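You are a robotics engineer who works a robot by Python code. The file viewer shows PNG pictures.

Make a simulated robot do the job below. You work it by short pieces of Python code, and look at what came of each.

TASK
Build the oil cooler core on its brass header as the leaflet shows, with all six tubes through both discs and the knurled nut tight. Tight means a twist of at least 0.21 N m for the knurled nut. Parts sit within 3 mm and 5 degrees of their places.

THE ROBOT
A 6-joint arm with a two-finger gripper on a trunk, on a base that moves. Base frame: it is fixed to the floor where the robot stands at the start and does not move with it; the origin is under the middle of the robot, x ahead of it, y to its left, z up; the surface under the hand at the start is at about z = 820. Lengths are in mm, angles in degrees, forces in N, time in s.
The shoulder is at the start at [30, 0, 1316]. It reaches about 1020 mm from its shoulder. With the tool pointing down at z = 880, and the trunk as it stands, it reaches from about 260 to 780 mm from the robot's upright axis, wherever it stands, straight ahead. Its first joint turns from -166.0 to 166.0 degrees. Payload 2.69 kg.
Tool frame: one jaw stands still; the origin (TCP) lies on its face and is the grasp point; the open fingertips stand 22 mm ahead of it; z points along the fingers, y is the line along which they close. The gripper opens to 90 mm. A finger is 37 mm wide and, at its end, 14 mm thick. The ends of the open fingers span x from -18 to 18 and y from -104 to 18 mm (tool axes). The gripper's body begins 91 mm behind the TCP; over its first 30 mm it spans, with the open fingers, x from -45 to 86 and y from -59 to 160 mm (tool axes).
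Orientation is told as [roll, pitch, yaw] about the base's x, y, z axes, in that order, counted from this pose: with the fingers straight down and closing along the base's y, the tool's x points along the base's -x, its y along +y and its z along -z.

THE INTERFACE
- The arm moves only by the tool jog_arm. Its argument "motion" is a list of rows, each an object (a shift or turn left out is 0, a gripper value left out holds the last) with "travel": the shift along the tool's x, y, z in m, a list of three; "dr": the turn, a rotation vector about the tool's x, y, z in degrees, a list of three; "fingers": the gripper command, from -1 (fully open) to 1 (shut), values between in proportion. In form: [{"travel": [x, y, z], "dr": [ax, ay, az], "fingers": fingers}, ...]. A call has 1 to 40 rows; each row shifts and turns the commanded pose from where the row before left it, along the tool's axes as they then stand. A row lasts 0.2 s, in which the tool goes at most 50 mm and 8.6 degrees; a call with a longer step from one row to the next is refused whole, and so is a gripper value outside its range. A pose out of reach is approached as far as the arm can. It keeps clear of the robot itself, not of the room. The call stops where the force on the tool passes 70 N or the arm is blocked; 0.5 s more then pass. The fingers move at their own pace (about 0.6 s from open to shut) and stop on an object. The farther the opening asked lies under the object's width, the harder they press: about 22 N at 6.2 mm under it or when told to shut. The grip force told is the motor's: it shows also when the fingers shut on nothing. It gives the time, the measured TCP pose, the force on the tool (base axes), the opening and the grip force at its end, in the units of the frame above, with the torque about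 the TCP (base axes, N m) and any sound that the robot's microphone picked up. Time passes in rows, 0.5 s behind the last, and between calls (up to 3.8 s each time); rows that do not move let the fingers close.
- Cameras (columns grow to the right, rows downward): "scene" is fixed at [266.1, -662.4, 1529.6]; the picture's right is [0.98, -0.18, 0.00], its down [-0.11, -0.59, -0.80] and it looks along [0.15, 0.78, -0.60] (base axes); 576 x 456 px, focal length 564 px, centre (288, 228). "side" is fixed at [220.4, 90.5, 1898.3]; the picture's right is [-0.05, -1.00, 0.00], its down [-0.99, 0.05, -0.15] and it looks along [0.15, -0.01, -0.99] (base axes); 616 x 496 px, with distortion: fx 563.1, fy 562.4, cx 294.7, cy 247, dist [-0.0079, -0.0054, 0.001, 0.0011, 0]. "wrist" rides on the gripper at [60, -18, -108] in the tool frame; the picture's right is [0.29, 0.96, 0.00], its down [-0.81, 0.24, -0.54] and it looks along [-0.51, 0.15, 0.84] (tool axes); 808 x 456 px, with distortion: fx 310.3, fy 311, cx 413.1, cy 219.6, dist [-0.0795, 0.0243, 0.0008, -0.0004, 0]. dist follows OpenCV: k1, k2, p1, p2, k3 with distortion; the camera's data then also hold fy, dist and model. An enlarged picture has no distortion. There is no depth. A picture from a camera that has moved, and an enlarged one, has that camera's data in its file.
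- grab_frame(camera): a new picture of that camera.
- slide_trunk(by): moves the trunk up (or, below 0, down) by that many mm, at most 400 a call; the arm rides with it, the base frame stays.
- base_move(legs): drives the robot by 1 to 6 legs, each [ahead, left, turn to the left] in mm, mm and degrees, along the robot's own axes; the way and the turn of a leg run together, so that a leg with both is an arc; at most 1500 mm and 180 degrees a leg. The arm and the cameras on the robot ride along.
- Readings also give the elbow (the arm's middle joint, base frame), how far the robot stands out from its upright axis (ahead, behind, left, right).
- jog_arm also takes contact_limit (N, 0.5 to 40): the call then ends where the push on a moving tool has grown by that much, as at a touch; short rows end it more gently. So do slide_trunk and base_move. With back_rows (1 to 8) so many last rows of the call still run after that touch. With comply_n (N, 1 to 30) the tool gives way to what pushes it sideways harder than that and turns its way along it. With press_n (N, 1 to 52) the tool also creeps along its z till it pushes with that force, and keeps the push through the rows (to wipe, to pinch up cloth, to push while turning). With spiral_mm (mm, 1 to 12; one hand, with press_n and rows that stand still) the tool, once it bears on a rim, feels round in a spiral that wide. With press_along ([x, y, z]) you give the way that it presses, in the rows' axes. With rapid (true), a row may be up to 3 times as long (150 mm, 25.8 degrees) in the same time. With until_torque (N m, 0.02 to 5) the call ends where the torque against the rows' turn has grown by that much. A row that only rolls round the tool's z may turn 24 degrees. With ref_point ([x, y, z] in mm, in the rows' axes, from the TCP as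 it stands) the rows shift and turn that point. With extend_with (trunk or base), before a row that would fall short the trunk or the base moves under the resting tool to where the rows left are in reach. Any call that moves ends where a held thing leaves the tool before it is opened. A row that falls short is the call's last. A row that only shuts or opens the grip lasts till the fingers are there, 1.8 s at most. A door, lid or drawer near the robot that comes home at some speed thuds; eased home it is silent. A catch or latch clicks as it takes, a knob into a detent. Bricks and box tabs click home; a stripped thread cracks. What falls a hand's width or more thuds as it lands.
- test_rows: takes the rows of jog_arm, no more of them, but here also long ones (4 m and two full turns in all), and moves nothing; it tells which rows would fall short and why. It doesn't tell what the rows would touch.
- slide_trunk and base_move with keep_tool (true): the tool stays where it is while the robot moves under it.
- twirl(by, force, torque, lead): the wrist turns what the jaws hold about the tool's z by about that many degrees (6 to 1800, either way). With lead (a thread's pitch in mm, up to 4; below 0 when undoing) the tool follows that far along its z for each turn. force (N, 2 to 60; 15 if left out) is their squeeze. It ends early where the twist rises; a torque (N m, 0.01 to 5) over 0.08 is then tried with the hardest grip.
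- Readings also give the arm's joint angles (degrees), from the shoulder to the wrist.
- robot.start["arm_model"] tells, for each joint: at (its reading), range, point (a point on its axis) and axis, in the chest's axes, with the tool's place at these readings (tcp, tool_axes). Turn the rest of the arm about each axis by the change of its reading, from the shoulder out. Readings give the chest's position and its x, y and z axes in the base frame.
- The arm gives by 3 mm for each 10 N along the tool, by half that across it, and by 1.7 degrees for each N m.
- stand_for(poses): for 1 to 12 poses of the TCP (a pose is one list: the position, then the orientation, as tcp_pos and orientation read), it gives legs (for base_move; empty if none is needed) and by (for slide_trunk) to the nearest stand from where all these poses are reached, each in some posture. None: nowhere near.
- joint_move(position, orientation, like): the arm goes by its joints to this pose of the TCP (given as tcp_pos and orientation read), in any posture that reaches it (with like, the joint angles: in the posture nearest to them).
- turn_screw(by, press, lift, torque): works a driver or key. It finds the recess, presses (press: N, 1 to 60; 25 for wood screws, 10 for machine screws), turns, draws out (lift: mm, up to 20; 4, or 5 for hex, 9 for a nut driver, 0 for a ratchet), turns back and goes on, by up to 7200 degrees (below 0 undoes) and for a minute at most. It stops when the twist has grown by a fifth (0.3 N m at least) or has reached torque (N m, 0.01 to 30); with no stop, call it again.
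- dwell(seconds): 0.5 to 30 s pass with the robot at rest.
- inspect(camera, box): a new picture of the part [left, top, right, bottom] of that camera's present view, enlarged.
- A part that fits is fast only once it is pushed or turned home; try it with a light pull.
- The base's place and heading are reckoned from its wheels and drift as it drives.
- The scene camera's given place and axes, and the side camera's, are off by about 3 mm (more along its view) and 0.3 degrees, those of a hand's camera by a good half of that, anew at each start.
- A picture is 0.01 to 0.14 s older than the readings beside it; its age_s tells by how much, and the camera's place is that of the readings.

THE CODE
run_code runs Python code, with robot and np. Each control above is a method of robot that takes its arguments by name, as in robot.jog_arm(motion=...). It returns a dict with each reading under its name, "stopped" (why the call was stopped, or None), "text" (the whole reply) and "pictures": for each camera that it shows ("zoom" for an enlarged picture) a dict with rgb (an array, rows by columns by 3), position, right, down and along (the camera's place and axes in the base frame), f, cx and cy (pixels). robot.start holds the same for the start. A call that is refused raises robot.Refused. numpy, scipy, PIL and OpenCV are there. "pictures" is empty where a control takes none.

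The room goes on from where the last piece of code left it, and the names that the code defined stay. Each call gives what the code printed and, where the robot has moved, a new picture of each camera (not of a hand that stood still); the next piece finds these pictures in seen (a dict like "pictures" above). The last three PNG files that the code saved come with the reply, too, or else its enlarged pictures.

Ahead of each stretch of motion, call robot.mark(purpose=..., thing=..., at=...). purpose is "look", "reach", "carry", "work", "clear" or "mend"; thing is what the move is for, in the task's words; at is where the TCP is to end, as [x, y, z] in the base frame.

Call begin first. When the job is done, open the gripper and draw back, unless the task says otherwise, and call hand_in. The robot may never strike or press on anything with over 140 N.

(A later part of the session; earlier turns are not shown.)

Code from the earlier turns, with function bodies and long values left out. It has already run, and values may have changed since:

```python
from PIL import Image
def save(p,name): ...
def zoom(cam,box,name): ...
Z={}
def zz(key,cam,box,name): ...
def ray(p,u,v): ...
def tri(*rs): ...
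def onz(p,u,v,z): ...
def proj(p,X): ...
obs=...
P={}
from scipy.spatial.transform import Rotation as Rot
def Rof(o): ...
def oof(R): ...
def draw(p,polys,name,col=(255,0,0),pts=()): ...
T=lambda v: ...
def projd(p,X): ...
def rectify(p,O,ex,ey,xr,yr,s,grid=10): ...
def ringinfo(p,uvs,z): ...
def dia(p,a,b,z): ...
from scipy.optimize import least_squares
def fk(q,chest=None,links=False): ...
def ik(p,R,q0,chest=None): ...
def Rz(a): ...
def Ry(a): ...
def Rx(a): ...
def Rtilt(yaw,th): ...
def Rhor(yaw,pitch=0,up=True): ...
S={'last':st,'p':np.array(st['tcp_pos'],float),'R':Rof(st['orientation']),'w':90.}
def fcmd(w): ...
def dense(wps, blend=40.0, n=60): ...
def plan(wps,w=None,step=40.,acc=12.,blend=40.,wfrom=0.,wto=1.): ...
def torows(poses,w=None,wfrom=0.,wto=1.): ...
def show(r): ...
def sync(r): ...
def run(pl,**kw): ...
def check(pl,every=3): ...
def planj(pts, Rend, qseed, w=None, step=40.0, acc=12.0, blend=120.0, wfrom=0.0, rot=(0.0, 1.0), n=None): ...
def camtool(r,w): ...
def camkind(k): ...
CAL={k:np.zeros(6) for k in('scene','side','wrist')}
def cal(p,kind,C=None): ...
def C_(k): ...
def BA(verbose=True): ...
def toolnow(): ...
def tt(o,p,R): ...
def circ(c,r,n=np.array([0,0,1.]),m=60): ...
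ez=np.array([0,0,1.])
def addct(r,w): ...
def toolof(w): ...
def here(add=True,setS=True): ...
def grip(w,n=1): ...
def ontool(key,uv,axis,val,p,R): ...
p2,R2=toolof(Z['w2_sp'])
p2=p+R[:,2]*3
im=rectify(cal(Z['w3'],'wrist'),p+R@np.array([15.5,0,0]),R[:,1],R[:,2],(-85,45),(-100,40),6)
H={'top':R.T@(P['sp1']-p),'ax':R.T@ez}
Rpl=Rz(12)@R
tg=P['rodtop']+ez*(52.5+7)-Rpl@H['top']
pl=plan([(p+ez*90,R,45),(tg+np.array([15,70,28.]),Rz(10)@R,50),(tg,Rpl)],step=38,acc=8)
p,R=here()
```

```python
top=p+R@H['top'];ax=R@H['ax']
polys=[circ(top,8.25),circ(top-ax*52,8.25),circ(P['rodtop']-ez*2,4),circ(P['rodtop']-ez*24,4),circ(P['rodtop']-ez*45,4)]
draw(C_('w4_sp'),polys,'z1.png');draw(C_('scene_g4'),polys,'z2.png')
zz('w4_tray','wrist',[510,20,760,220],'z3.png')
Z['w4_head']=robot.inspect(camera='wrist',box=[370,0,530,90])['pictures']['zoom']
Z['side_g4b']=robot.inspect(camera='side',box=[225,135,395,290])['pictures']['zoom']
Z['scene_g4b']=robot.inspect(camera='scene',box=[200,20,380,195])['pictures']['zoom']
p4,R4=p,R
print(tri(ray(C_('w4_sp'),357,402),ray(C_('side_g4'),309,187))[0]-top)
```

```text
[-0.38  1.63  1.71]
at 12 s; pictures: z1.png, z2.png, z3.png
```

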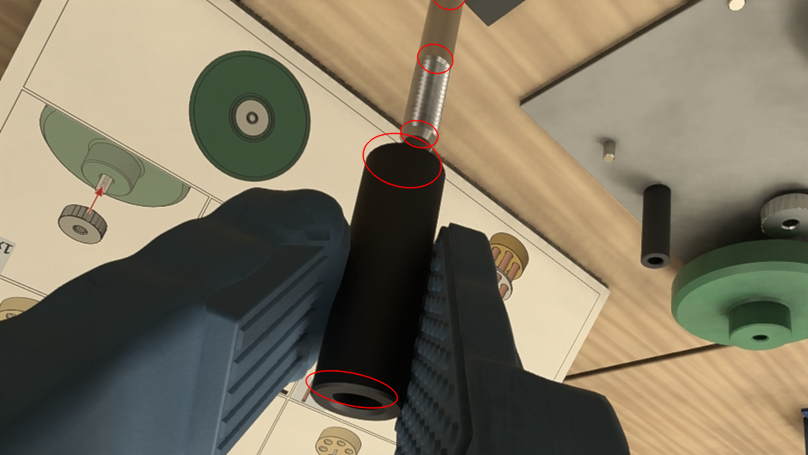

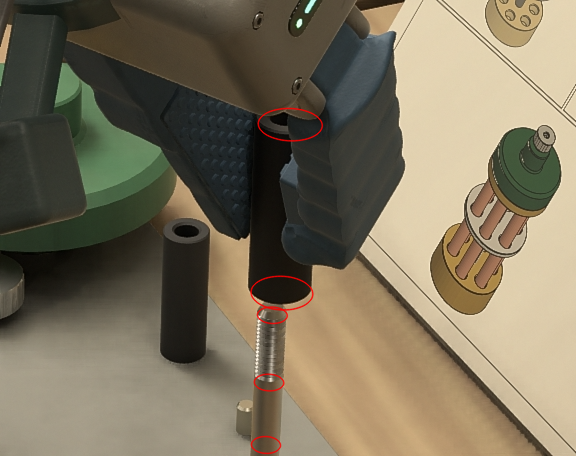

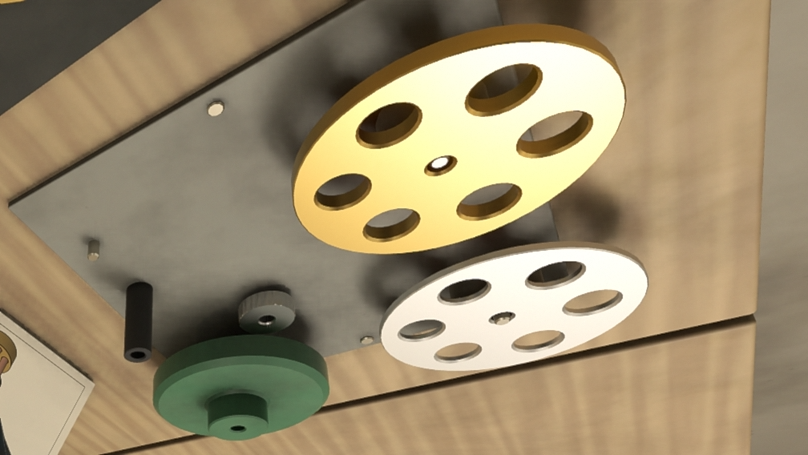

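```python
for k,uv in {'brassC':(440.5,165),'whiteC':(501.5,318.5),'screwR':(215.5,109.5),'screwL':(366,341.5),'sp2':(138,355),'nut':(266.5,320),'cover':(238.5,428.5),'trayc2':(8,207)}.items(): obs[k]['w4_tray']=uv
obs['rodtop']['w4_sp']=(418.5,142)
obs['held1']={'w4_sp':(357,402),'side_g4':(309,187)}
BA(False);print(P['rodtop'],P['held1'],P['whiteC'],P['brassC'])
p,R=here()
tg=p+np.array([-1.7,1.6,-5.5])
r=run(plan([(tg,Rpl)],step=3,acc=3))
p,R=here();print(p-tg,oof(R))
zz('w5_sp','wrist',[345,70,480,170],'z1.png')
zz('scene_g5','scene',[285,140,381,216],'z2.png')
```

```text
{'scene': array([ 0.75,  0.28,  0.07,  0.02, -0.14,  0.11]), 'side': array([-0.12,  1.89,  0.26,  0.17,  0.15, -0.05]), 'wrist': array([ 0.08, -0.66, -0.44, -0.02,  0.09, -0.06])} [0.82 0.87 0.86 0.07 0.05 0.08]
[ 472.71   74.49 1027.33] [ 474.24   74.49 1086.7 ] [334.46 414.25 855.66] [361.48 276.81 860.44]
stopped None | tcp [ 463.9   78.2 1068.4] ori [  0.1 -35.1  39.7] | cmd [ 465.15   78.43 1067.74] [ -0.16 -34.91  40.04] 
 F [0.9, -0.8, -0.2] T [-0.01, -0.03, 0.0] w 15.6 g 22.1 q [1.5, 33.2, 0.0, 141.9, -46.4, -31.6, 6.1] trunk [-385.0, 155.0] t 12.9
  joints allow a turn about the tool's z of: [160.0, -180.0]
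[-0.98  0.63  0.93] [  0.11 -35.07  39.55]
at 13 s; pictures: scene, wrist, side, z1.png, z2.png
```

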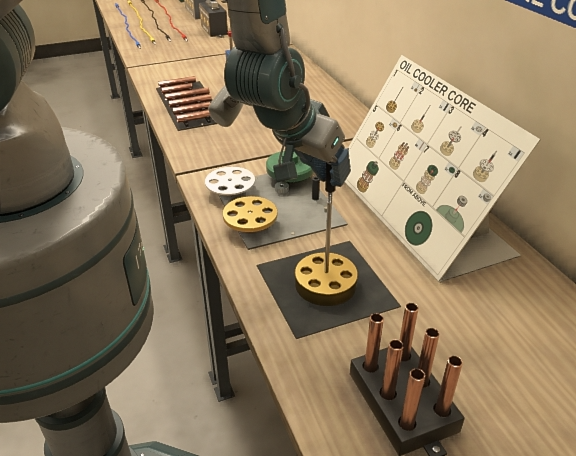

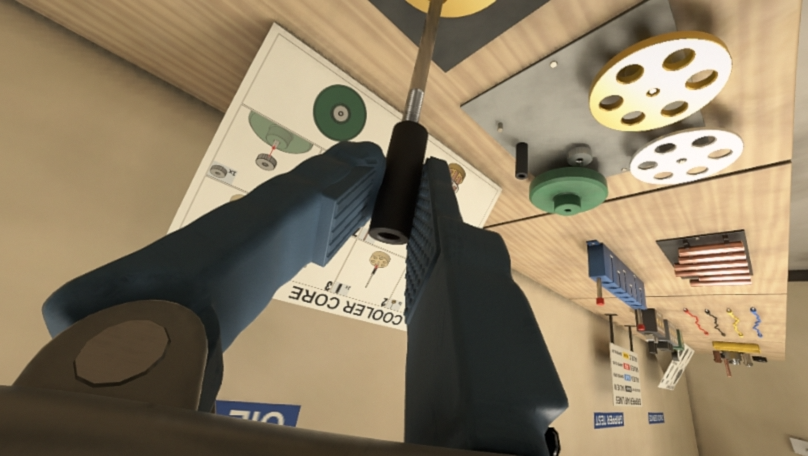

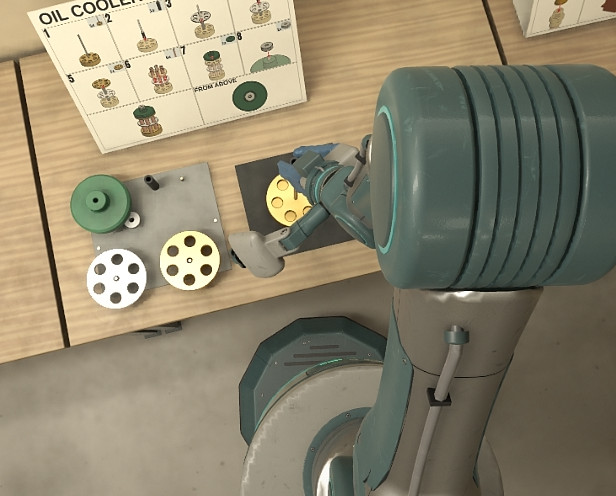

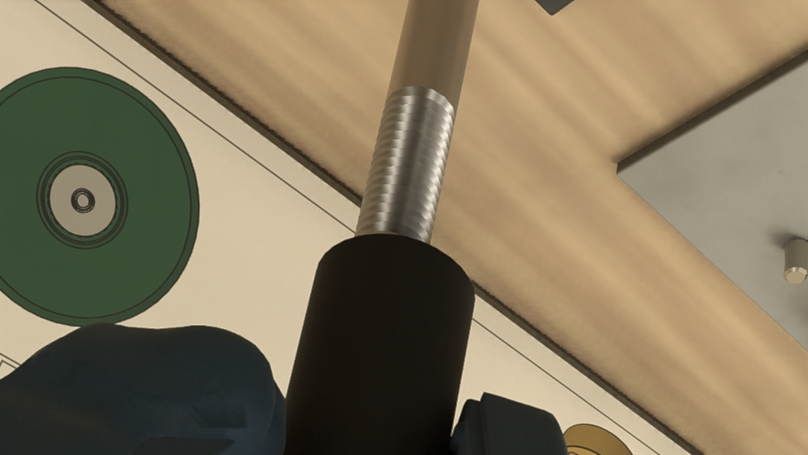

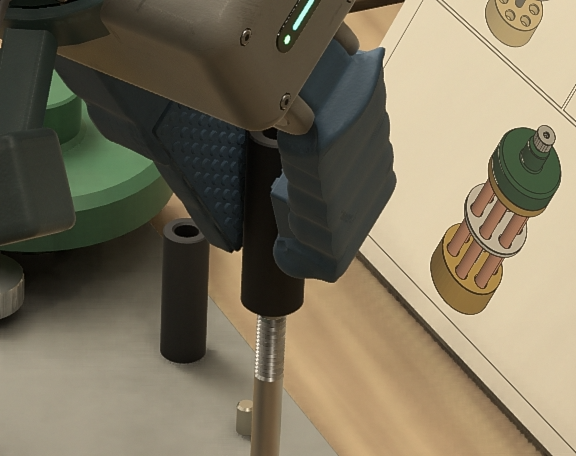

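```python
p,R=here();p5=p.copy()
tg=p+np.array([0.2,-0.6,-40])
pl=torows([(p+np.array([0.2,-0.6,-1.5]),R)]+[(p+np.array([0.2,-0.6,-d]),R) for d in (4,7,11,15,20,25,30,35,40)]+[(tg,R)]*2)
r=run(pl,contact_limit=9)
p,R=here(setS=False);print(p-tg,oof(R))
zz('w6_sp','wrist',[320,60,500,260],'z1.png')
zz('scene_g6','scene',[280,160,400,320],'z2.png')
```

```text
stopped None | tcp [ 464.8   76.4 1028.8] ori [ -0.4 -34.7  39.9] | cmd [ 464.36   78.46 1028.66] [  0.11 -35.07  39.55] 
 F [-0.3, -2.0, 1.1] T [-0.04, -0.03, 0.0] w 15.6 g 22.2 q [1.4, 40.0, 0.0, 140.5, -40.1, -35.2, -1.2] trunk [-385.0, 155.0] t 15.4
  mean force: [-0.75, -3.26, 1.07] | joints allow a turn about the tool's z of: [170.0, -170.0]
[ 0.54 -1.66  0.58] [ -0.17 -34.63  39.67]
at 15 s; pictures: scene, wrist, side, z1.png, z2.png
```

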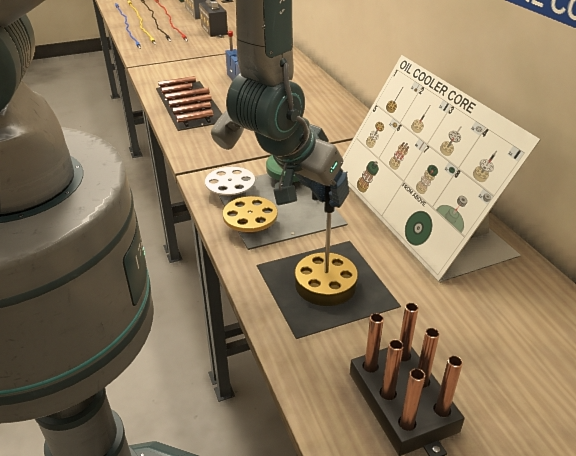

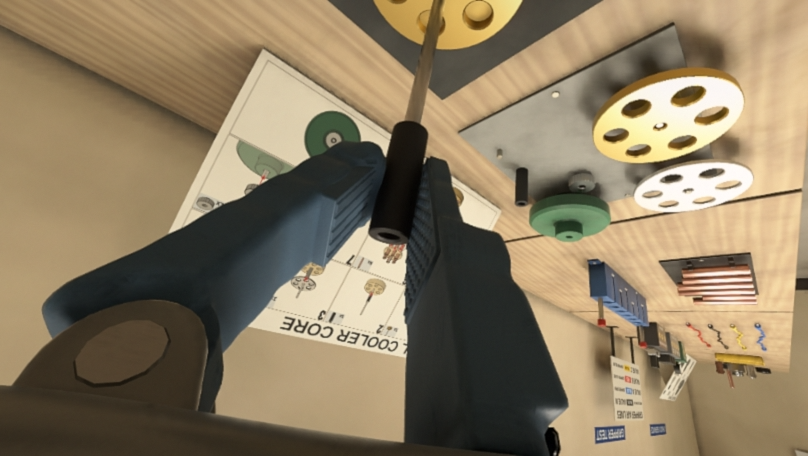

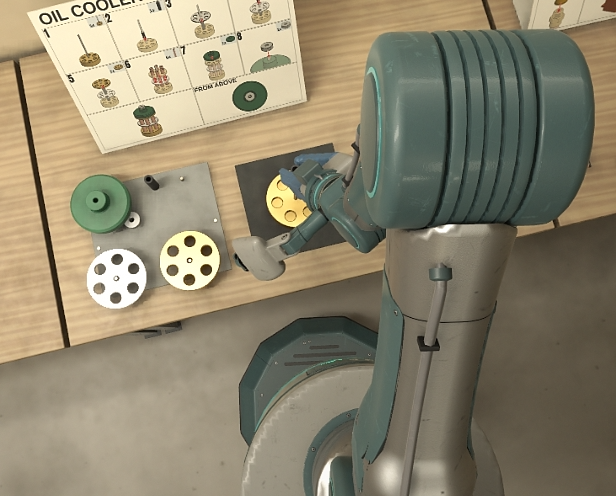

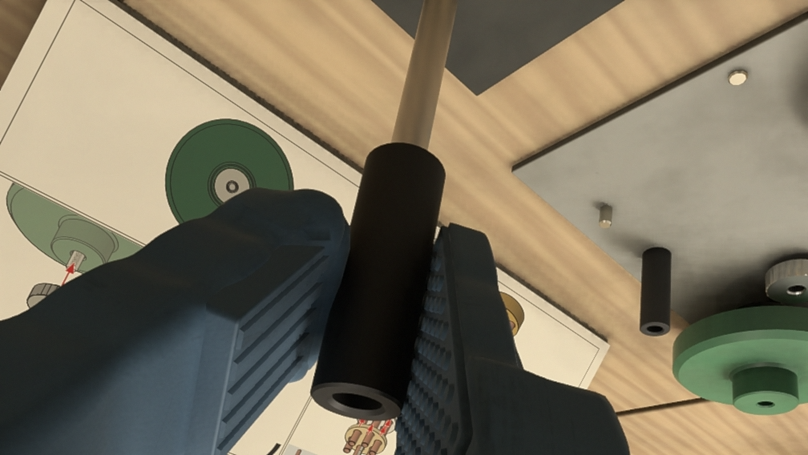

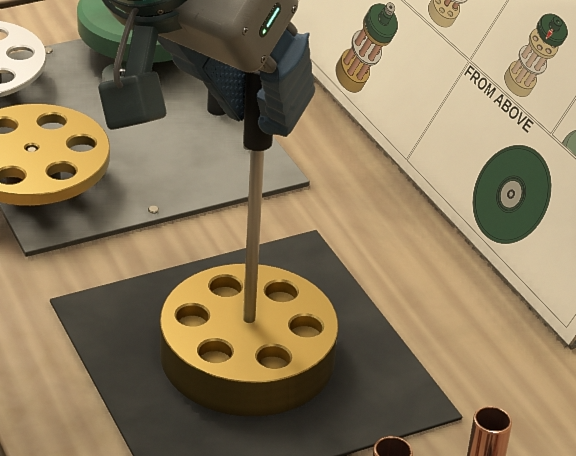

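```python
p,R=here()
robot.mark(purpose='carry',thing='first spacer',at=[float(p[0]),float(p[1]),892.])
d=p[2]-890
pl=torows([(p+np.array([-0.2,-0.7,0])*min(1,(i+1)/2)-ez*d*(i+1)/14,R) for i in range(14)])
r=run(pl,contact_limit=8)
p,R=here(setS=False);print(p,oof(R))
zz('w7_sp','wrist',[250,0,580,260],'z1.png')
zz('scene_g7','scene',[270,160,400,320],'z2.png')
```

```text
stopped stopped in row 14: the force on the tool changed by as much as was asked; the commanded pose now lies on the row's line, as far along as the tool got | tcp [463.2  76.8 893.3] ori [ -0.2 -34.8  39.9] | cmd [463.2  76.8 893.3] [ -0.2 -34.8  39.9] 
 F [0.6, -0.6, 2.2] T [-0.02, -0.03, 0.03] w 15.6 g 22.4 q [1.6, 63.3, 0.0, 130.9, -31.2, -46.4, -13.4] trunk [-385.0, 155.0] t 21.7
  joints allow a turn about the tool's z of: [180.0, -160.0] | stopped in row 14: the force on the tool changed by as much as was asked; the commanded pose now lies on the row's line, as far along as the tool got
[464.26  76.87 892.02] [ -0.26 -34.66  39.97]
at 22 s; pictures: scene, wrist, side, z1.png, z2.png
```

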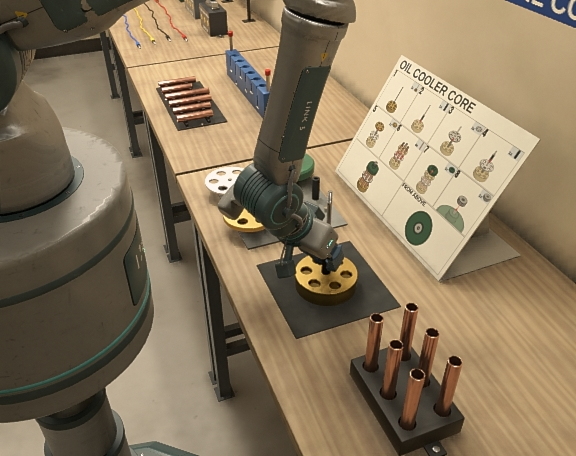

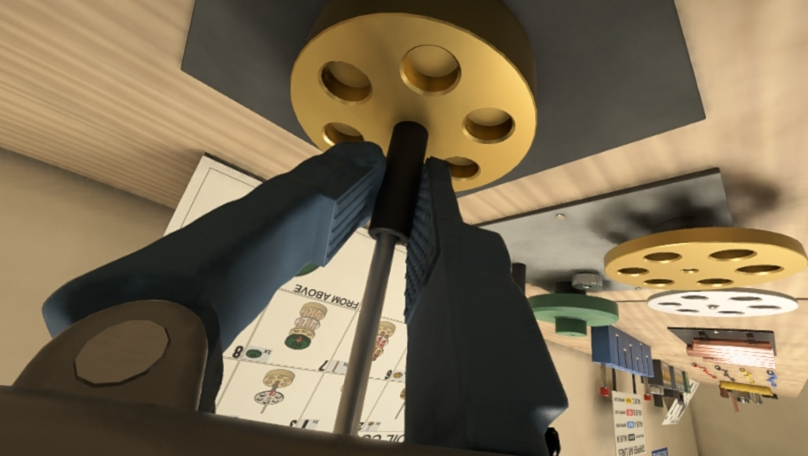

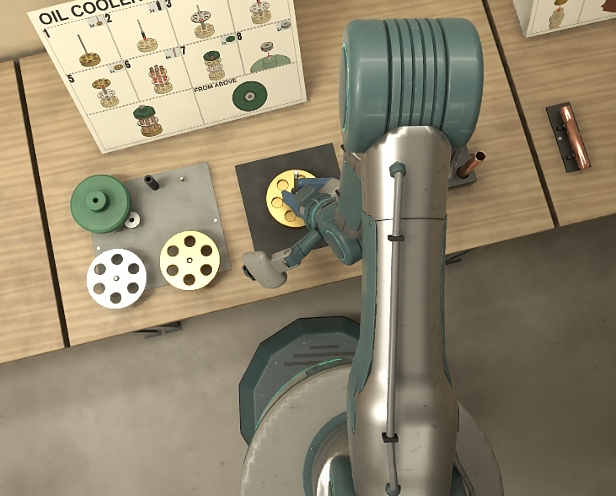

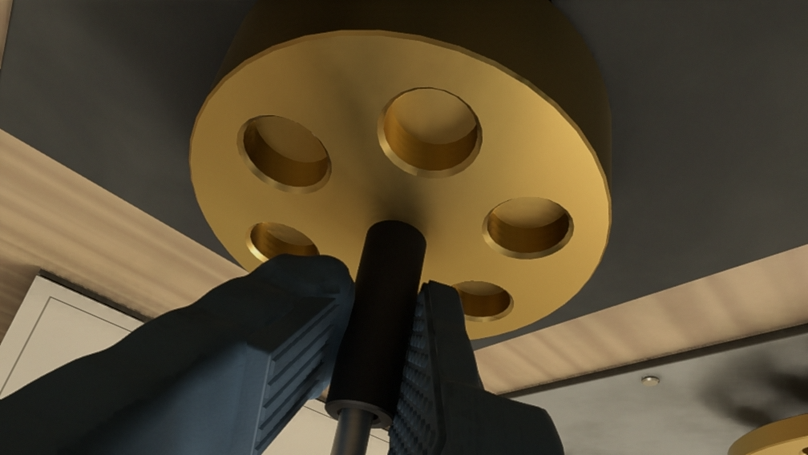

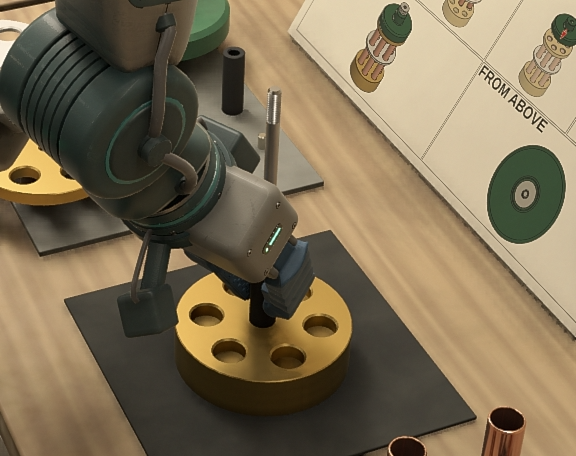

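```python
p7,R7=p,R
for k,uv in {'hA':(284,154),'hB':(430,132.5),'hC':(528,228),'screwR':(650.5,381)}.items(): obs[k]['w7_sp']=uv
zz('w7_discs','wrist',[590,160,808,330],'z1.png')
zz('side_g7','side',[230,165,375,295],'z2.png')
zz('scene_g7b','scene',[205,160,355,290],'z3.png')
```

```text
at 22 s; pictures: z1.png, z2.png, z3.png
```

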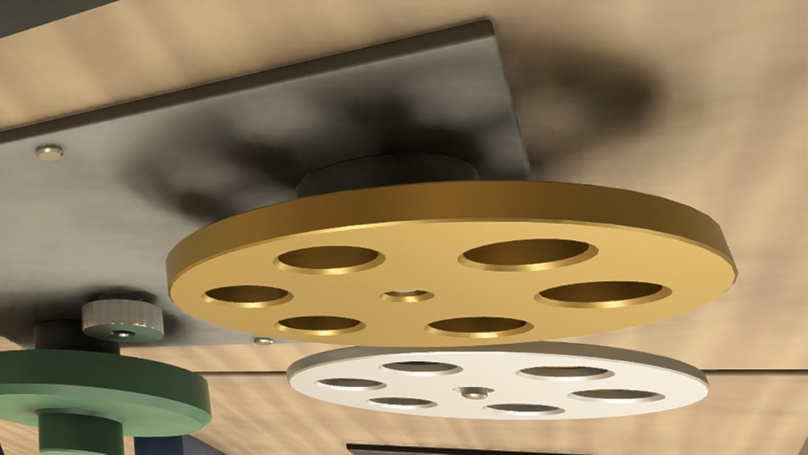

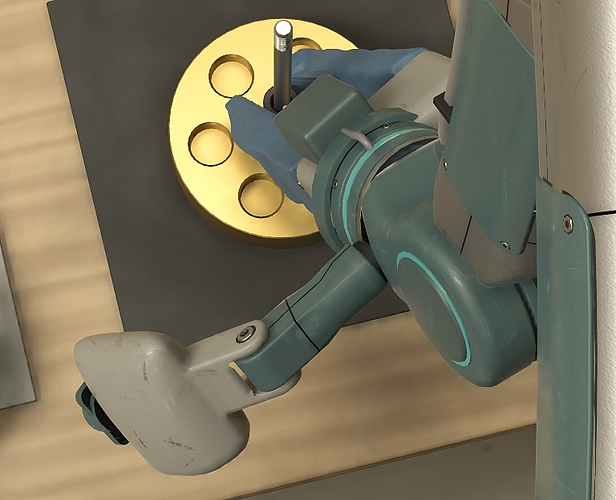

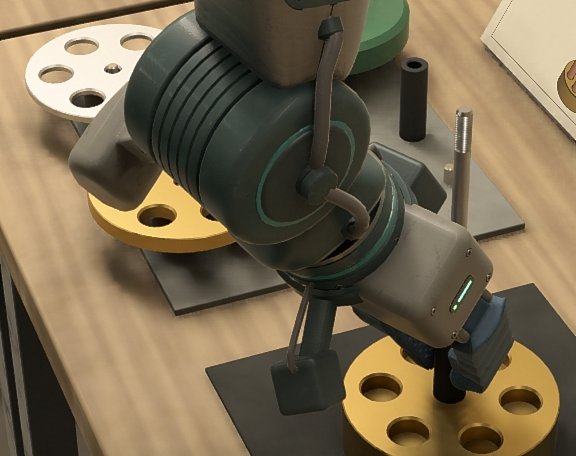

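```python
def box(p,R,xr,yr,zr):
    c=lambda i,j,k:p+R@np.array([xr[i],yr[j],zr[k]],float)
    return [[c(0,0,k),c(1,0,k),c(1,1,k),c(0,1,k),c(0,0,k)] for k in(0,1)]+[[c(i,j,0),c(i,j,1)] for i in(0,1) for j in(0,1)]
draw(C_('side_g4b'),box(p4,R4,(-45,86),(-59,160),(-91,-121)),'z1.png')
draw(C_('scene_g4b'),box(p4,R4,(-45,86),(-59,160),(-91,-121)),'z2.png')
zz('scene_edge','scene',[150,150,330,400],'z3.png')
```

```text
at 22 s; pictures: z1.png, z2.png, z3.png
```

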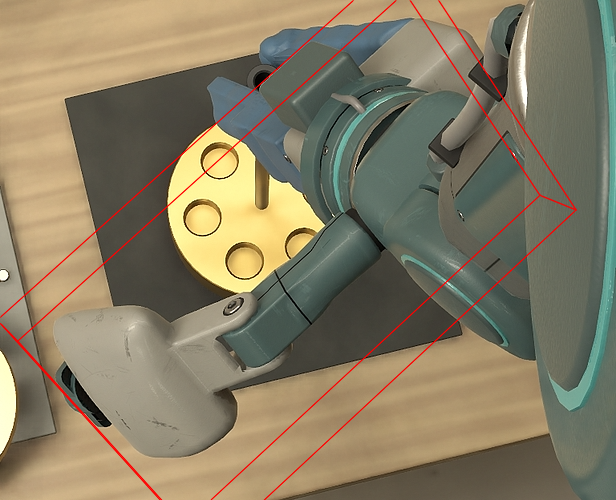

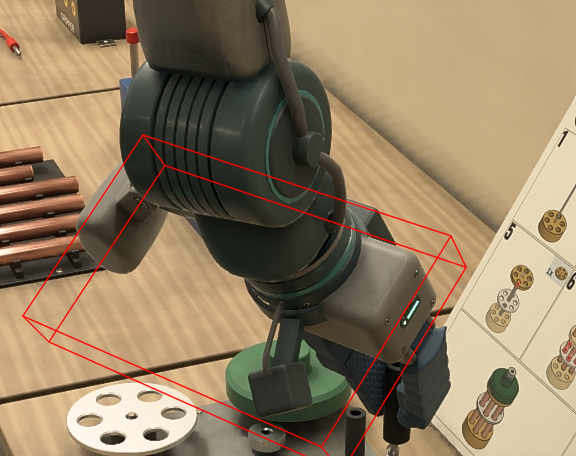

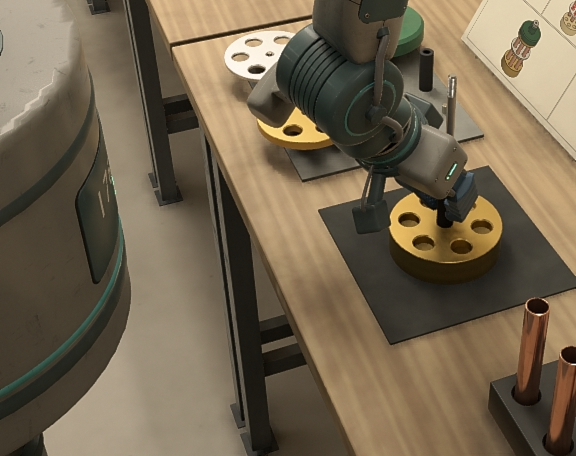

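```python
for k,uv in {'brassC':(406,296),'whiteC':(473,391),'screwR':(49,154),'screwL':(263,342),'nut':(123,333.5),'traycorner':(496,35)}.items(): obs[k]['w7_discs']=uv
zz('side_edge','side',[40,290,200,380],'z1.png')
BA()
print('block pivot',tt({'side_g7':(247,335),'scene_g7b':(150,165)},p7,R7))
```

```text
rodtop [ 473.8    73.74 1026.62] sd [0.51 0.86 1.3 ] res 1.3
hA [480.48  38.15 851.39] sd [0.51 0.85 1.32] res 0.6
hB [446.41  50.03 851.3 ] sd [0.49 0.89 1.33] res 0.6
hC [439.55  85.56 851.38] sd [0.48 0.91 1.33] res 0.9
hD [466.71 109.26 851.67] sd [0.53 0.89 1.43] res 0.2
hE [500.88  97.47 851.31] sd [0.5  0.89 1.37] res 0.5
hF [507.81  61.77 851.54] sd [0.51 0.89 1.38] res 0.3
t1 [ 542.55 -136.04  956.45] sd [0.6  0.88 1.39] res 0.5
t2 [ 552.48 -187.34  956.52] sd [0.63 0.88 1.45] res 0.2
t3 [ 562.38 -238.48  956.52] sd [0.69 0.88 1.53] res 0.9
t4 [ 487.63 -146.7   956.47] sd [0.56 0.89 1.36] res 0.5
t5 [ 497.54 -197.83  956.31] sd [0.59 0.89 1.42] res 0.3
t6 [ 507.29 -248.99  956.66] sd [0.63 0.88 1.52] res 0.4
sp1 [527.94 293.55 877.05] sd [0.52 0.83 1.3 ] res 2.1
sp2 [517.43 347.97 877.14] sd [0.52 0.88 1.31] res 0.5
nut [449.12 389.5  841.11] sd [0.45 1.02 1.36] res 2.5
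cover [478.4  442.2  890.13] sd [0.49 0.99 1.3 ] res 1.3
whiteC [335.95 415.03 854.41] sd [0.48 1.   1.25] res 1.0
brassC [362.82 277.22 858.97] sd [0.45 0.93 1.26] res 0.9
traycorner [346.65 202.99 823.44] sd [0.48 1.1  1.34] res 0.9
screwL [399.18 457.7  826.87] sd [0.49 1.07 1.37] res 3.5
screwR [443.38 232.19 824.96] sd [0.49 1.3  1.4 ] res 1.6
trayc2 [562.61 244.57 823.91] sd [0.53 0.81 1.37] res 2.4
held1 [ 475.43   73.71 1085.83] sd [0.53 0.85 1.27] res 0.0
{'scene': array([ 0.11,  0.25, -2.45, -0.04, -0.05,  0.31]), 'side': array([ 0.19, -0.07, -1.41,  0.09,  0.15,  0.12]), 'wrist': array([-1.16, -1.34,  1.02,  0.09,  0.06,  0.09])} [0.92 0.93 0.91 0.05 0.04 0.06]
block pivot (array([   7.03,   93.85, -139.26]), [9.968155364814194, 9.968155364814182])
at 22 s; pictures: z1.png
```

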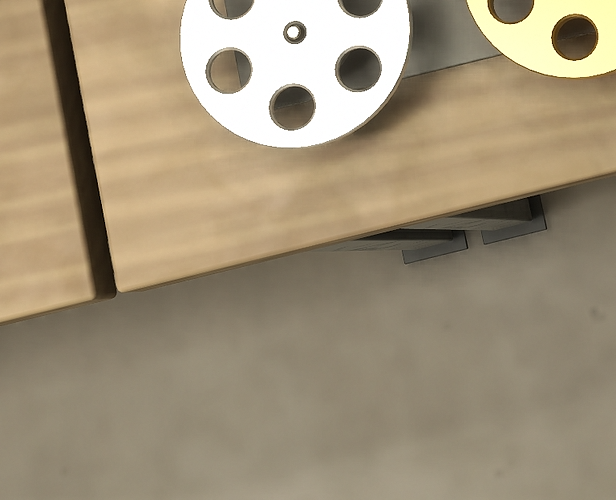

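```python
PN={}
def gkey(p): return tuple(np.round(p['position'],0))
def calv(p,c):
    M=np.array([p['right'],p['down'],p['along']]).T
    U,_,Vt=np.linalg.svd(M);M=U@Vt
    M2=M@Rot.from_rotvec(np.radians(c[3:])).as_matrix();q=dict(p)
    q['position']=np.array(p['position'])+M@c[:3];q['right'],q['down'],q['along']=M2.T
    return q
def C_(k,noise=True):
    kind=camkind(k);c=CAL[kind]
    if kind=='wrist' and noise: c=c+PN.get(gkey(Z[k]),0)
    return calv(Z[k],c)
obs['padA']={'wrist_tip0':(336,70),'scene_tip0':(134,426)}
obs['padB']={'wrist_tip0':(261,272),'scene_tip0':(309,400)}
obs['padC']={'wrist_tip0':(371,428),'scene_tip0':(217,126)}
obs['padD']={'wrist_tip0':(406,80),'scene_tip0':(105,386),'side_tip0':(305,445)}
obs['padE']={'w1_sp':(416,335),'scene_g1':(331,279)}
obs['padF']={'w4_sp':(448,223),'scene_g4':(240,239),'side_g4':(222,179)}
def BA(verbose=True):
    keys=list(obs);X0=[tri(*[ray(Z[c],*uv) for c,uv in obs[k].items()])[0] for k in keys]
    gs=sorted({gkey(Z[c]) for k in keys for c in obs[k] if camkind(c)=='wrist'});ng=len(gs);o=18+6*ng
    sig=np.r_[[2,2,4,.25,.25,.25]*2,[1.2,1.2,2,.14,.14,.14],[.4,.4,.4,.1,.1,.1]*ng]
    pt0,Rt0=toolof(Z['wrist_tip0'])
    def f(x):
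        C={'scene':x[:6],'side':x[6:12],'wrist':x[12:18]};res=list(x[:o]/sig);cc={}
        for i,k in enumerate(keys):
            X=x[o+3*i:o+3+3*i]
            for c,uv in obs[k].items():
                if c not in cc:
                    v=C[camkind(c)]
                    if camkind(c)=='wrist': g=gs.index(gkey(Z[c]));v=v+x[18+6*g:24+6*g]
                    cc[c]=calv(Z[c],v)
                p=cc[c];d=np.linalg.norm(X-p['position'])
                s=np.hypot(0.8,0.15*p['f']/d)*(2 if k.startswith(('tray','pad')) else 1)
                res+=list((proj(p,X)-uv)/s)
        return np.array(res)
    s=least_squares(f,np.r_[np.zeros(o),np.ravel(X0)],loss='soft_l1',max_nfev=30,x_scale='jac')
    cov=np.linalg.inv(s.jac.T@s.jac);sd=np.sqrt(np.diag(cov))
    CAL.update({'scene':s.x[:6],'side':s.x[6:12],'wrist':s.x[12:18]})
    for g,k in enumerate(gs): PN[k]=s.x[18+6*g:24+6*g]
    j=o
    for i,k in enumerate(keys):
        P[k]=s.x[o+3*i:o+3+3*i];n=2*len(obs[k])
        if verbose: print(k,P[k],'sd',sd[o+3*i:o+3+3*i],'res',np.abs(s.fun[j:j+n]).max().round(1))
        j+=n
    print(CAL,sd[12:18])
    if verbose: print(np.array(list(PN.values())))
BA()
pt0,Rt0=toolof(Z['wrist_tip0'])
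for k in 'ABCD': print(k,Rt0.T@(P['pad'+k]-pt0))
zt=P['traycorner'][2]-4
e1=onz(C_('side_edge'),125,291,zt);e2=onz(C_('side_edge'),610,175,zt)
te=(e1-e2)/np.linalg.norm(e1-e2);nt=np.array([te[1],-te[0],0]);print(e1,e2,np.degrees(np.arctan2(nt[1],nt[0])))
for k in('whiteC','brassC','rodtop','traycorner'): print(k,(P[k]-e1)@nt,P[k][2]-zt)
draw(C_('w7_discs'),[circ(P['brassC']-ez*h,r) for h,r in((0,55),(10,55),(35,20))]+[circ(P['whiteC']-ez*h,r) for h,r in((0,55),(5,55))]+[[P['traycorner'],P['traycorner']-ez*4]],'z1.png')
```

```text
rodtop [ 472.91   73.77 1027.37] sd [0.89 1.14 1.16] res 0.9
hA [479.54  38.2  853.31] sd [0.97 1.2  1.27] res 0.6
hB [445.49  50.   853.18] sd [0.95 1.21 1.27] res 0.6
hC [438.58  85.36 853.38] sd [0.95 1.23 1.26] res 0.5
hD [465.77 109.02 853.33] sd [1.   1.24 1.38] res 0.2
hE [499.75  97.31 853.25] sd [0.98 1.24 1.3 ] res 0.4
hF [506.74  61.76 853.43] sd [0.98 1.24 1.3 ] res 0.3
t1 [ 541.79 -135.27  957.83] sd [0.96 1.18 1.32] res 0.6
t2 [ 551.83 -186.43  957.8 ] sd [0.98 1.18 1.38] res 0.4
t3 [ 561.84 -237.46  957.75] sd [1.01 1.18 1.47] res 0.2
t4 [ 486.97 -145.98  957.83] sd [0.92 1.16 1.3 ] res 0.5
t5 [ 496.99 -196.99  957.54] sd [0.94 1.16 1.37] res 0.3
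t6 [ 506.84 -248.05  957.8 ] sd [0.97 1.16 1.46] res 0.5
sp1 [526.47 293.11 878.48] sd [1.09 1.24 1.23] res 0.4
sp2 [515.87 347.08 878.62] sd [1.11 1.31 1.29] res 0.3
nut [447.76 388.02 843.04] sd [1.1  1.39 1.35] res 1.1
cover [476.92 440.91 891.36] sd [1.14 1.4  1.31] res 1.0
whiteC [334.99 413.27 856.6 ] sd [1.09 1.39 1.35] res 1.7
brassC [361.86 276.04 861.03] sd [0.99 1.27 1.26] res 0.9
traycorner [346.04 202.16 825.54] sd [1.   1.62 1.47] res 0.5
screwL [398.08 456.11 828.43] sd [1.13 1.46 1.38] res 1.7
screwR [442.17 230.88 827.66] sd [1.01 1.37 1.34] res 0.8
trayc2 [561.26 244.05 825.48] sd [1.22 1.32 1.54] res 1.1
held1 [ 474.42   73.75 1086.86] sd [0.88 1.12 1.18] res 0.2
padA [ 500.58 -340.11 1108.48] sd [1.   1.17 1.64] res 0.4
padB [ 530.01 -340.76 1108.8 ] sd [1.29 1.2  1.72] res 1.2
padC [ 500.42 -340.47 1175.77] sd [1.17 1.21 1.71] res 0.7
padD [ 499.14 -332.   1109.26] sd [0.96 1.12 1.45] res 0.5
padE [507.07 304.97 889.54] sd [1.41 1.56 1.56] res 0.4
padF [ 477.93   95.38 1034.67] sd [1.14 1.21 1.58] res 30.7
{'scene': array([ 0.8 , -0.03,  0.39, -0.01, -0.12,  0.24]), 'side': array([-0.03,  0.74,  0.52,  0.12,  0.17,  0.03]), 'wrist': array([-0.38, -0.56, -0.55,  0.03,  0.02, -0.02])} [0.96 0.94 1.22 0.1  0.09 0.09]
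[[-0.07  0.29  0.22 -0.18 -0.03 -0.01]
 [-0.07 -0.07 -0.21  0.03  0.03  0.06]
 [-0.03 -0.18  0.02  0.04 -0.06 -0.06]
 [ 0.11 -0.01  0.01  0.    0.02 -0.  ]
 [ 0.02 -0.05 -0.06  0.04  0.06 -0.  ]]
A [13.79  2.13 21.39]
B [-15.64   1.48  21.1 ]
C [ 13.9    1.79 -45.9 ]
D [15.22 10.24 20.61]
[215.25 507.41 821.54] [260.41 268.41 821.54] 10.700119566872846
whiteC 100.18084295985349 35.05077240661137
brassC 101.1003539968422 39.48702654977933
rodtop 172.66248783271536 205.82703636669646
traycorner 71.843152164485 4.0
at 22 s; pictures: z1.png
```

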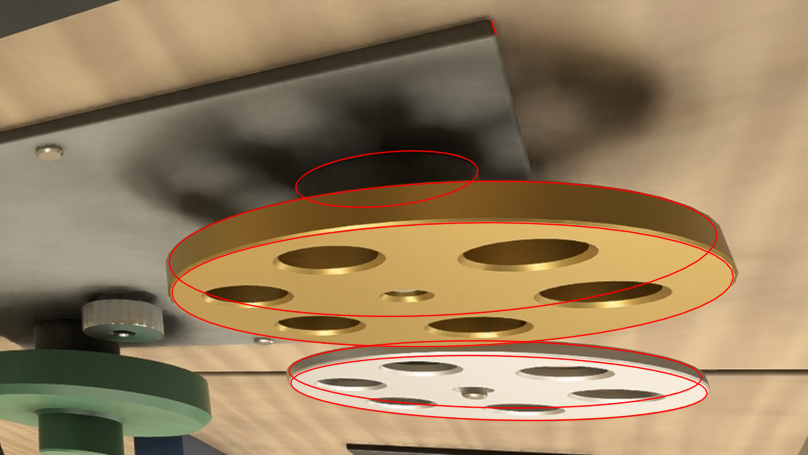

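```python
del obs['padF'];BA(False)
zt=P['traycorner'][2]-4
PIV=np.array([-45.,-86.])
JAW=np.array([(-59,-79),(-55,-66),(-52,-57),(-47,-42),(-44,-29),(-41,-16),(-37.5,-6),(-34,9),(-29,12),(-25,16.5),(-22,17.5),(-18,14),(-15.8,7),(-19,0),(-25,-28),(-31,-35),(-36,-75)],float)
def jaw(w):
    c=np.array([-15.8,7])-PIV;a=np.arcsin(np.clip((45-w)/np.linalg.norm(c),-1,1))-np.arctan2(c[0],c[1])
    d=JAW-PIV;return PIV+np.c_[d[:,0]*np.cos(a)+d[:,1]*np.sin(a),d[:,1]*np.cos(a)-d[:,0]*np.sin(a)]
def densify(poly,s=2.):
    out=[]
    for a,b in zip(poly,np.roll(poly,-1,0)):
        n=max(1,int(np.linalg.norm(b-a)/s));out+=[a+(b-a)*t/n for t in range(n)]
    return np.array(out)
def pose2d(th,u,beta):
    b=np.radians(beta);ezz=np.array([np.cos(b),-np.sin(b)]);eyy=np.array([np.sin(b),np.cos(b)])
    return np.array([20,29.5])+ezz*(u-20)+eyy*th,eyy,ezz
for th,us in((5,(-48,-44,-40)),(10,(-42,-39))):
  for u in us:
    for beta in(8,10,12):
        o,eyy,ezz=pose2d(th,u,beta)
        for w in np.arange(th,40,.5):
            J=densify(jaw(w));W=o+J[:,:1]*eyy+J[:,1:]*ezz
            if W[W[:,0]>-56,1].max()<29.5-2.5: break
        d=np.where(W[:,0]>-100.5,W[:,1],np.hypot(W[:,0]+100.5,np.maximum(W[:,1],0)))
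        print(th,u,beta,'w',w,'table clear',d.min().round(1),'tip u',W[:,0].max().round(1),'tcp',o)
def boxpts(xr,yr,zr,s=6.):
    g=[np.linspace(a,b,max(2,int(abs(b-a)/s)+1)) for a,b in(xr,yr,zr)]
    X=np.stack(np.meshgrid(*g,indexing='ij'),-1);m=np.ones(X.shape[:3],bool);m[1:-1,1:-1,1:-1]=False
    return X[m]
def handpts(w):
    J=densify(jaw(w),3.)
    return {'fixed':np.r_[boxpts((-17,17),(0,11),(-30,21),3),boxpts((-18,18),(2,24),(-91,-30),4)],
     'jaw':np.array([(x,a,b) for x in np.linspace(-18,18,10) for a,b in J]),
     'body':np.r_[boxpts((-28,28),(-59,28),(-150,-88)),boxpts((-45,-28),(-18,18),(-121,-100)),boxpts((-66,-28),(-18,18),(-165,-121)),boxpts((-44,44),(-44,44),(-190,-145),10)],
     'cam':boxpts((45,92),(-42,5),(-140,-92)),
     'block':np.r_[boxpts((-40,40),(95,178),(-185,-95),10),boxpts((-15,15),(40,100),(-200,-150),10)],
     'wrist':boxpts((-58,58),(-58,58),(-290,-186),14)}
def cyl(c,r,z0,z1): return (np.array(c[:2],float),r,z0,z1)
AXc=np.mean([P[k] for k in['hA','hB','hC','hD','hE','hF']],0);print('header',AXc,P['rodtop'])
OB={'header':cyl(AXc,55.5,zt,853.3),'rod':cyl(AXc,4,zt,1027.4),'s1':cyl(AXc,8.3,zt,906),'sp2':cyl(P['sp2'],8.3,zt,879),
 'white':cyl(P['whiteC'],55.5,851,856),'brass':cyl(P['brassC'],55.5,851,861),'pedW':cyl(P['whiteC'],20,zt,851),'pedB':cyl(P['brassC'],20,zt,851),
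 'pinW':cyl(P['whiteC'],3.5,zt,859),'pinB':cyl(P['brassC'],3.5,zt,859),
 'cover':cyl(P['cover'],55.5,851,872),'boss':cyl(P['cover'],19,zt,891.5),'nut':cyl(P['nut'],15.5,zt,843)}
for i in range(1,7): OB['t%d'%i]=cyl(P['t%d'%i],9.2,zt,958)
lf1=onz(C_('side_g7'),0,0,zt)
LF=np.array([588.,452,zt]);lfd=np.array([88,-408,0.]);lfd/=np.linalg.norm(lfd);lfn=np.array([-lfd[1],lfd[0],0])
def dists(W):
    out={}
    for k,(c,r,z0,z1) in OB.items():
        a=np.linalg.norm(W[:,:2]-c,axis=1)-r;b=np.maximum(z0-W[:,2],W[:,2]-z1)
        out[k]=(np.hypot(np.maximum(a,0),np.maximum(b,0))+np.minimum(np.maximum(a,b),0)).min()
    a=-(W-e1)@nt;b=W[:,2]-zt
    out['table']=(np.hypot(np.maximum(a,0),np.maximum(b,0))+np.minimum(np.maximum(a,b),0)).min()
    s=(W-LF)@lfd;a=-((W-LF)@lfn)*np.cos(.35)+b*np.sin(.35)
    out['leaf']=np.max([a,b-330,-s,s-420],0).min()
    return out
def clear(pl,w,held=None,skip=(),thr=20):
    hp=handpts(w)
    if held is not None: hp['held']=held
    best={};prev=(S['p'],S['R'])
    for i,(p,R) in enumerate(pl['poses']):
        for t in(.33,.67,1):
            pp=prev[0]+(p-prev[0])*t;RR=prev[1]@Rot.from_rotvec(Rot.from_matrix(prev[1].T@R).as_rotvec()*t).as_matrix()
            for n,X in hp.items():
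                for k,d in dists(pp+X@RR.T).items():
                    if k not in skip and d<best.get((n,k),(thr,))[0]: best[(n,k)]=(round(float(d),1),i)
        prev=(p,R)
    print('rows',len(pl['rows']),'max step',round(max(np.linalg.norm(r['travel']) for r in pl['rows'])*1000,1),round(max(np.linalg.norm(r['dr']) for r in pl['rows']),1),'near:',best)
```

```text
{'scene': array([ 0.37, -0.19,  0.06, -0.02, -0.11,  0.22]), 'side': array([0.01, 0.59, 0.37, 0.1 , 0.18, 0.03]), 'wrist': array([-0.36, -0.65, -0.6 ,  0.02,  0.02, -0.03])} [0.96 0.95 1.22 0.1  0.09 0.09]
5 -48 8 w 16.5 table clear 2.0 tip u -32.3 tcp [-46.64  43.92]
5 -48 10 w 18.5 table clear 5.5 tip u -32.6 tcp [-46.1   46.23]
5 -48 12 w 20.5 table clear 8.3 tip u -33.0 tcp [-45.47  48.53]
5 -44 8 w 16.0 table clear 1.0 tip u -28.4 tcp [-42.68  43.36]
5 -44 10 w 17.5 table clear 4.6 tip u -28.7 tcp [-42.16  45.54]
5 -44 12 w 19.5 table clear 8.2 tip u -29.1 tcp [-41.56  47.7 ]
5 -40 8 w 15.5 table clear -0.3 tip u -24.5 tcp [-38.72  42.8 ]
5 -40 10 w 17.0 table clear 3.6 tip u -24.8 tcp [-38.22  44.84]
5 -40 12 w 19.0 table clear 7.3 tip u -25.1 tcp [-37.65  46.87]
10 -42 8 w 20.5 table clear 3.7 tip u -25.5 tcp [-40.    48.03]
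10 -42 10 w 22.0 table clear 7.4 tip u -25.8 tcp [-39.32  50.11]
10 -42 12 w 24.0 table clear 8.8 tip u -26.3 tcp [-38.57  52.17]
10 -39 8 w 20.0 table clear 2.9 tip u -22.5 tcp [-37.03  47.61]
10 -39 10 w 21.5 table clear 6.8 tip u -22.9 tcp [-36.37  49.59]
10 -39 12 w 23.5 table clear 8.7 tip u -23.4 tcp [-35.63  51.55]
header [472.57  73.56 853.32] [ 472.78   73.69 1027.42]
at 22 s; pictures: none, as the robot has not moved
```

```python
def discpose(c,th,u,beta,yaw,lat):
    o,_,_=pose2d(th,u,beta);h=Rz(yaw)
    return np.array([c[0],c[1],zt])+h@np.array([o[0],lat,o[1]]),Rhor(yaw,beta)
gW,RW=discpose(P['whiteC'],5,-43,11,10.7,-5)
hW=Rz(10.7)[:,0]
preW=gW-hW*48+ez*5
p,R=here()
h0=Rz(40)[:,0]
def Rmix(Ra,Rb,t): return Ra@Rot.from_rotvec(Rot.from_matrix(Ra.T@Rb).as_rotvec()*t).as_matrix()
def join(*pls):
    return {'rows':sum([p['rows'] for p in pls],[]),'poses':sum([p['poses'] for p in pls],[]),'w':[p['w'] for p in pls if p['w'] is not None][-1] if any(p['w'] is not None for p in pls) else None}
class At:
    def __init__(s,pose): s.pose=pose
    def __enter__(s): s.o=(S['p'],S['R']);S['p'],S['R']=s.pose
    def __exit__(s,*a): S['p'],S['R']=s.o
plA=torows([(p,R),(p+R[:,1]*2.5,R)],22)
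with At(plA['poses'][-1]):
    plB=plan([(p+R[:,1]*3-h0*55+ez*35,R,25),(np.array([385,250,960.]),Rmix(R,RW,.5),120),(preW+np.array([5,-5,55.]),RW,45),(preW,RW)],step=36,acc=9)
pl=join(plA,plB)
clear(pl,22);check(pl,2);print(preW)
```

```text
rows 26 max step 24.7 6.5 near: {('fixed', 'header'): (11.7, 0), ('fixed', 'rod'): (3.8, 0), ('fixed', 's1'): (-0.5, 0), ('jaw', 'header'): (13.1, 0), ('jaw', 'rod'): (7.6, 3), ('jaw', 's1'): (3.3, 3), ('body', 'rod'): (14.9, 1), ('jaw', 'white'): (19.3, 24), ('jaw', 'table'): (10.1, 25), ('fixed', 'white'): (18.2, 25)}
0 [464.  77. 892.] [  2.  64.   0. 130. -32. -46. -13.] 0.0
2 [457.  74. 897.] [  2.  63.   0. 131. -32. -46. -14.] 0.0
4 [429.  52. 920.] [  7.  60.   0. 137. -34. -48. -17.] 0.0
6 [413.  83. 933.] [  4.  61.   0. 141. -33. -57.  -8.] 0.0
8 [406. 130. 941.] [ -4.  65.   0. 143. -28. -70.   4.] 0.0
10 [397. 177. 948.] [-14.  68.   0. 144. -20. -82.  19.] 0.0
12 [386. 221. 953.] [-27.  72.   0. 143.  -8. -93.  36.] 0.0
14 [367. 260. 953.] [ -42.   75.    0.  141.    9. -100.   57.] 0.0
16 [342. 294. 949.] [ -58.   78.    0.  137.   29. -100.   78.] 0.0
18 [312. 325. 942.] [-73.  80.   0. 131.  48. -94.  94.] 0.0
20 [283. 357. 935.] [-84.  80.   0. 124.  64. -87. 102.] 0.0
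22 [257. 383. 917.] [-90.  82.   0. 115.  76. -83. 105.] 0.0
24 [249. 391. 882.] [-91.  87.   0. 108.  78. -82. 105.] 0.0
25 [248. 392. 873.] [-92.  88.   0. 107.  78. -82. 105.] 0.0
every row is in reach
[248.48 391.87 872.9 ]
at 22 s; pictures: scene, wrist, side
```

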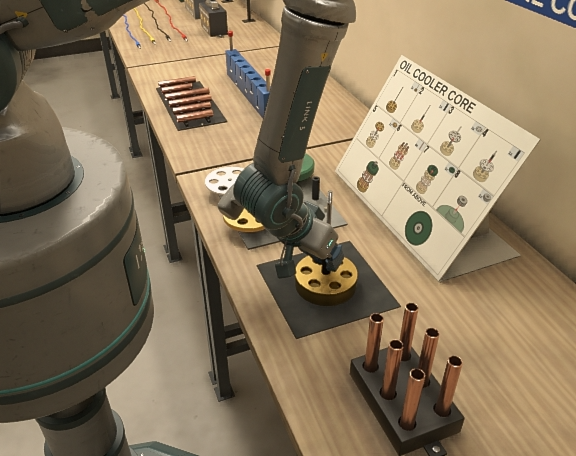

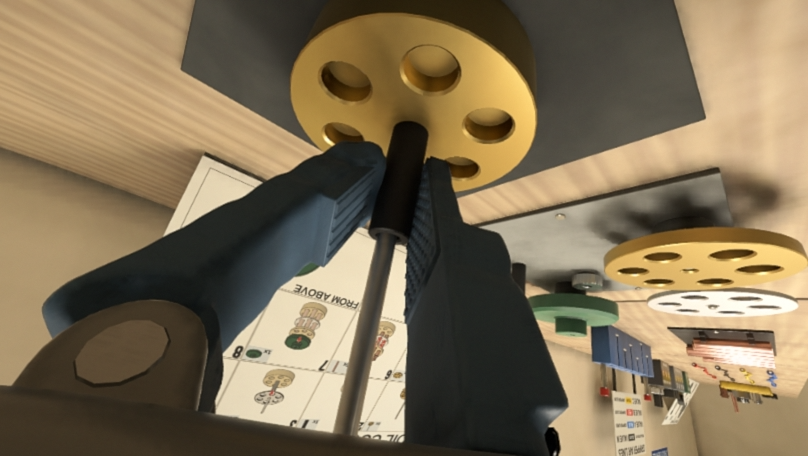

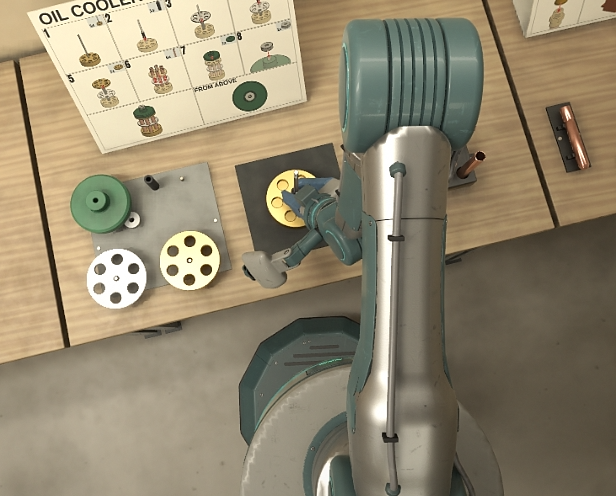

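```python
p,R=here()
plA=torows([(p,R),(p+R[:,1]*3,R)],26)
back=p+R[:,1]*4-h0*45+ez*25
with At(plA['poses'][-1]): plA=join(plA,plan([(back,R)],step=30,acc=10))
with At(plA['poses'][-1]):
    plB=plan([(np.array([402,280,960.]),Rmix(R,RW,.5),120),(preW+np.array([5,-5,55.]),RW,45),(preW,RW)],w=21,step=40,acc=10,wfrom=.5)
    clear(plB,26)
robot.mark(purpose='clear',thing='first spacer',at=back.tolist())
r=run(plA)
if not r['stopped']:
    t=robot.test_rows(motion=plB['rows'])['text'];print(t)
    if t.startswith('every'):
        robot.mark(purpose='reach',thing='white disc',at=preW.tolist())
        r=run(plB)
p,R=here(setS=False);print(p-preW,oof(R),oof(RW))
zz('w8','wrist',[250,0,580,260],'z1.png')
zz('scene_g8','scene',[130,130,270,240],'z2.png')
zz('side_g8','side',[60,235,200,385],'z3.png')
```

```text
rows 21 max step 28.3 7.0 near: {('fixed', 's1'): (18.0, 0), ('jaw', 's1'): (8.6, 2), ('jaw', 'rod'): (4.6, 2), ('jaw', 'white'): (18.8, 19), ('jaw', 'table'): (6.1, 20), ('fixed', 'white'): (18.2, 20)}
stopped None | tcp [426.3  50.5 917.7] ori [ -0.2 -34.8  39.9] | cmd [427.23  51.02 917.01] [ -0.26 -34.66  39.97] 
 F [1.3, -0.2, 0.0] T [0.02, -0.01, -0.01] w 25.6 g 0.1 q [6.9, 60.3, 0.0, 138.2, -33.1, -49.1, -18.1] trunk [-385.0, 155.0] t 23.5
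  joints allow a turn about the tool's z of: [190.0, -150.0]
every row is in reach
stopped None | tcp [246.3 392.7 875.4] ori [ 79.    0.  -79.1] | cmd [248.48 391.87 872.9 ] [ 79.    0.  -79.3] 
 F [0.3, -0.2, 0.4] T [-0.04, 0.04, -0.03] w 20.3 g 0.0 q [-92.1, 87.6, 0.0, 107.6, 78.6, -81.7, 105.4] trunk [-385.0, 155.0] t 28.7
  joints allow a turn about the tool's z of: [60.0, -270.0]
[-0.68  2.32  2.17] [ 78.88   0.05 -79.08] [ 79.    0.  -79.3]
at 29 s; pictures: scene, wrist, side, z1.png, z2.png, z3.png
```

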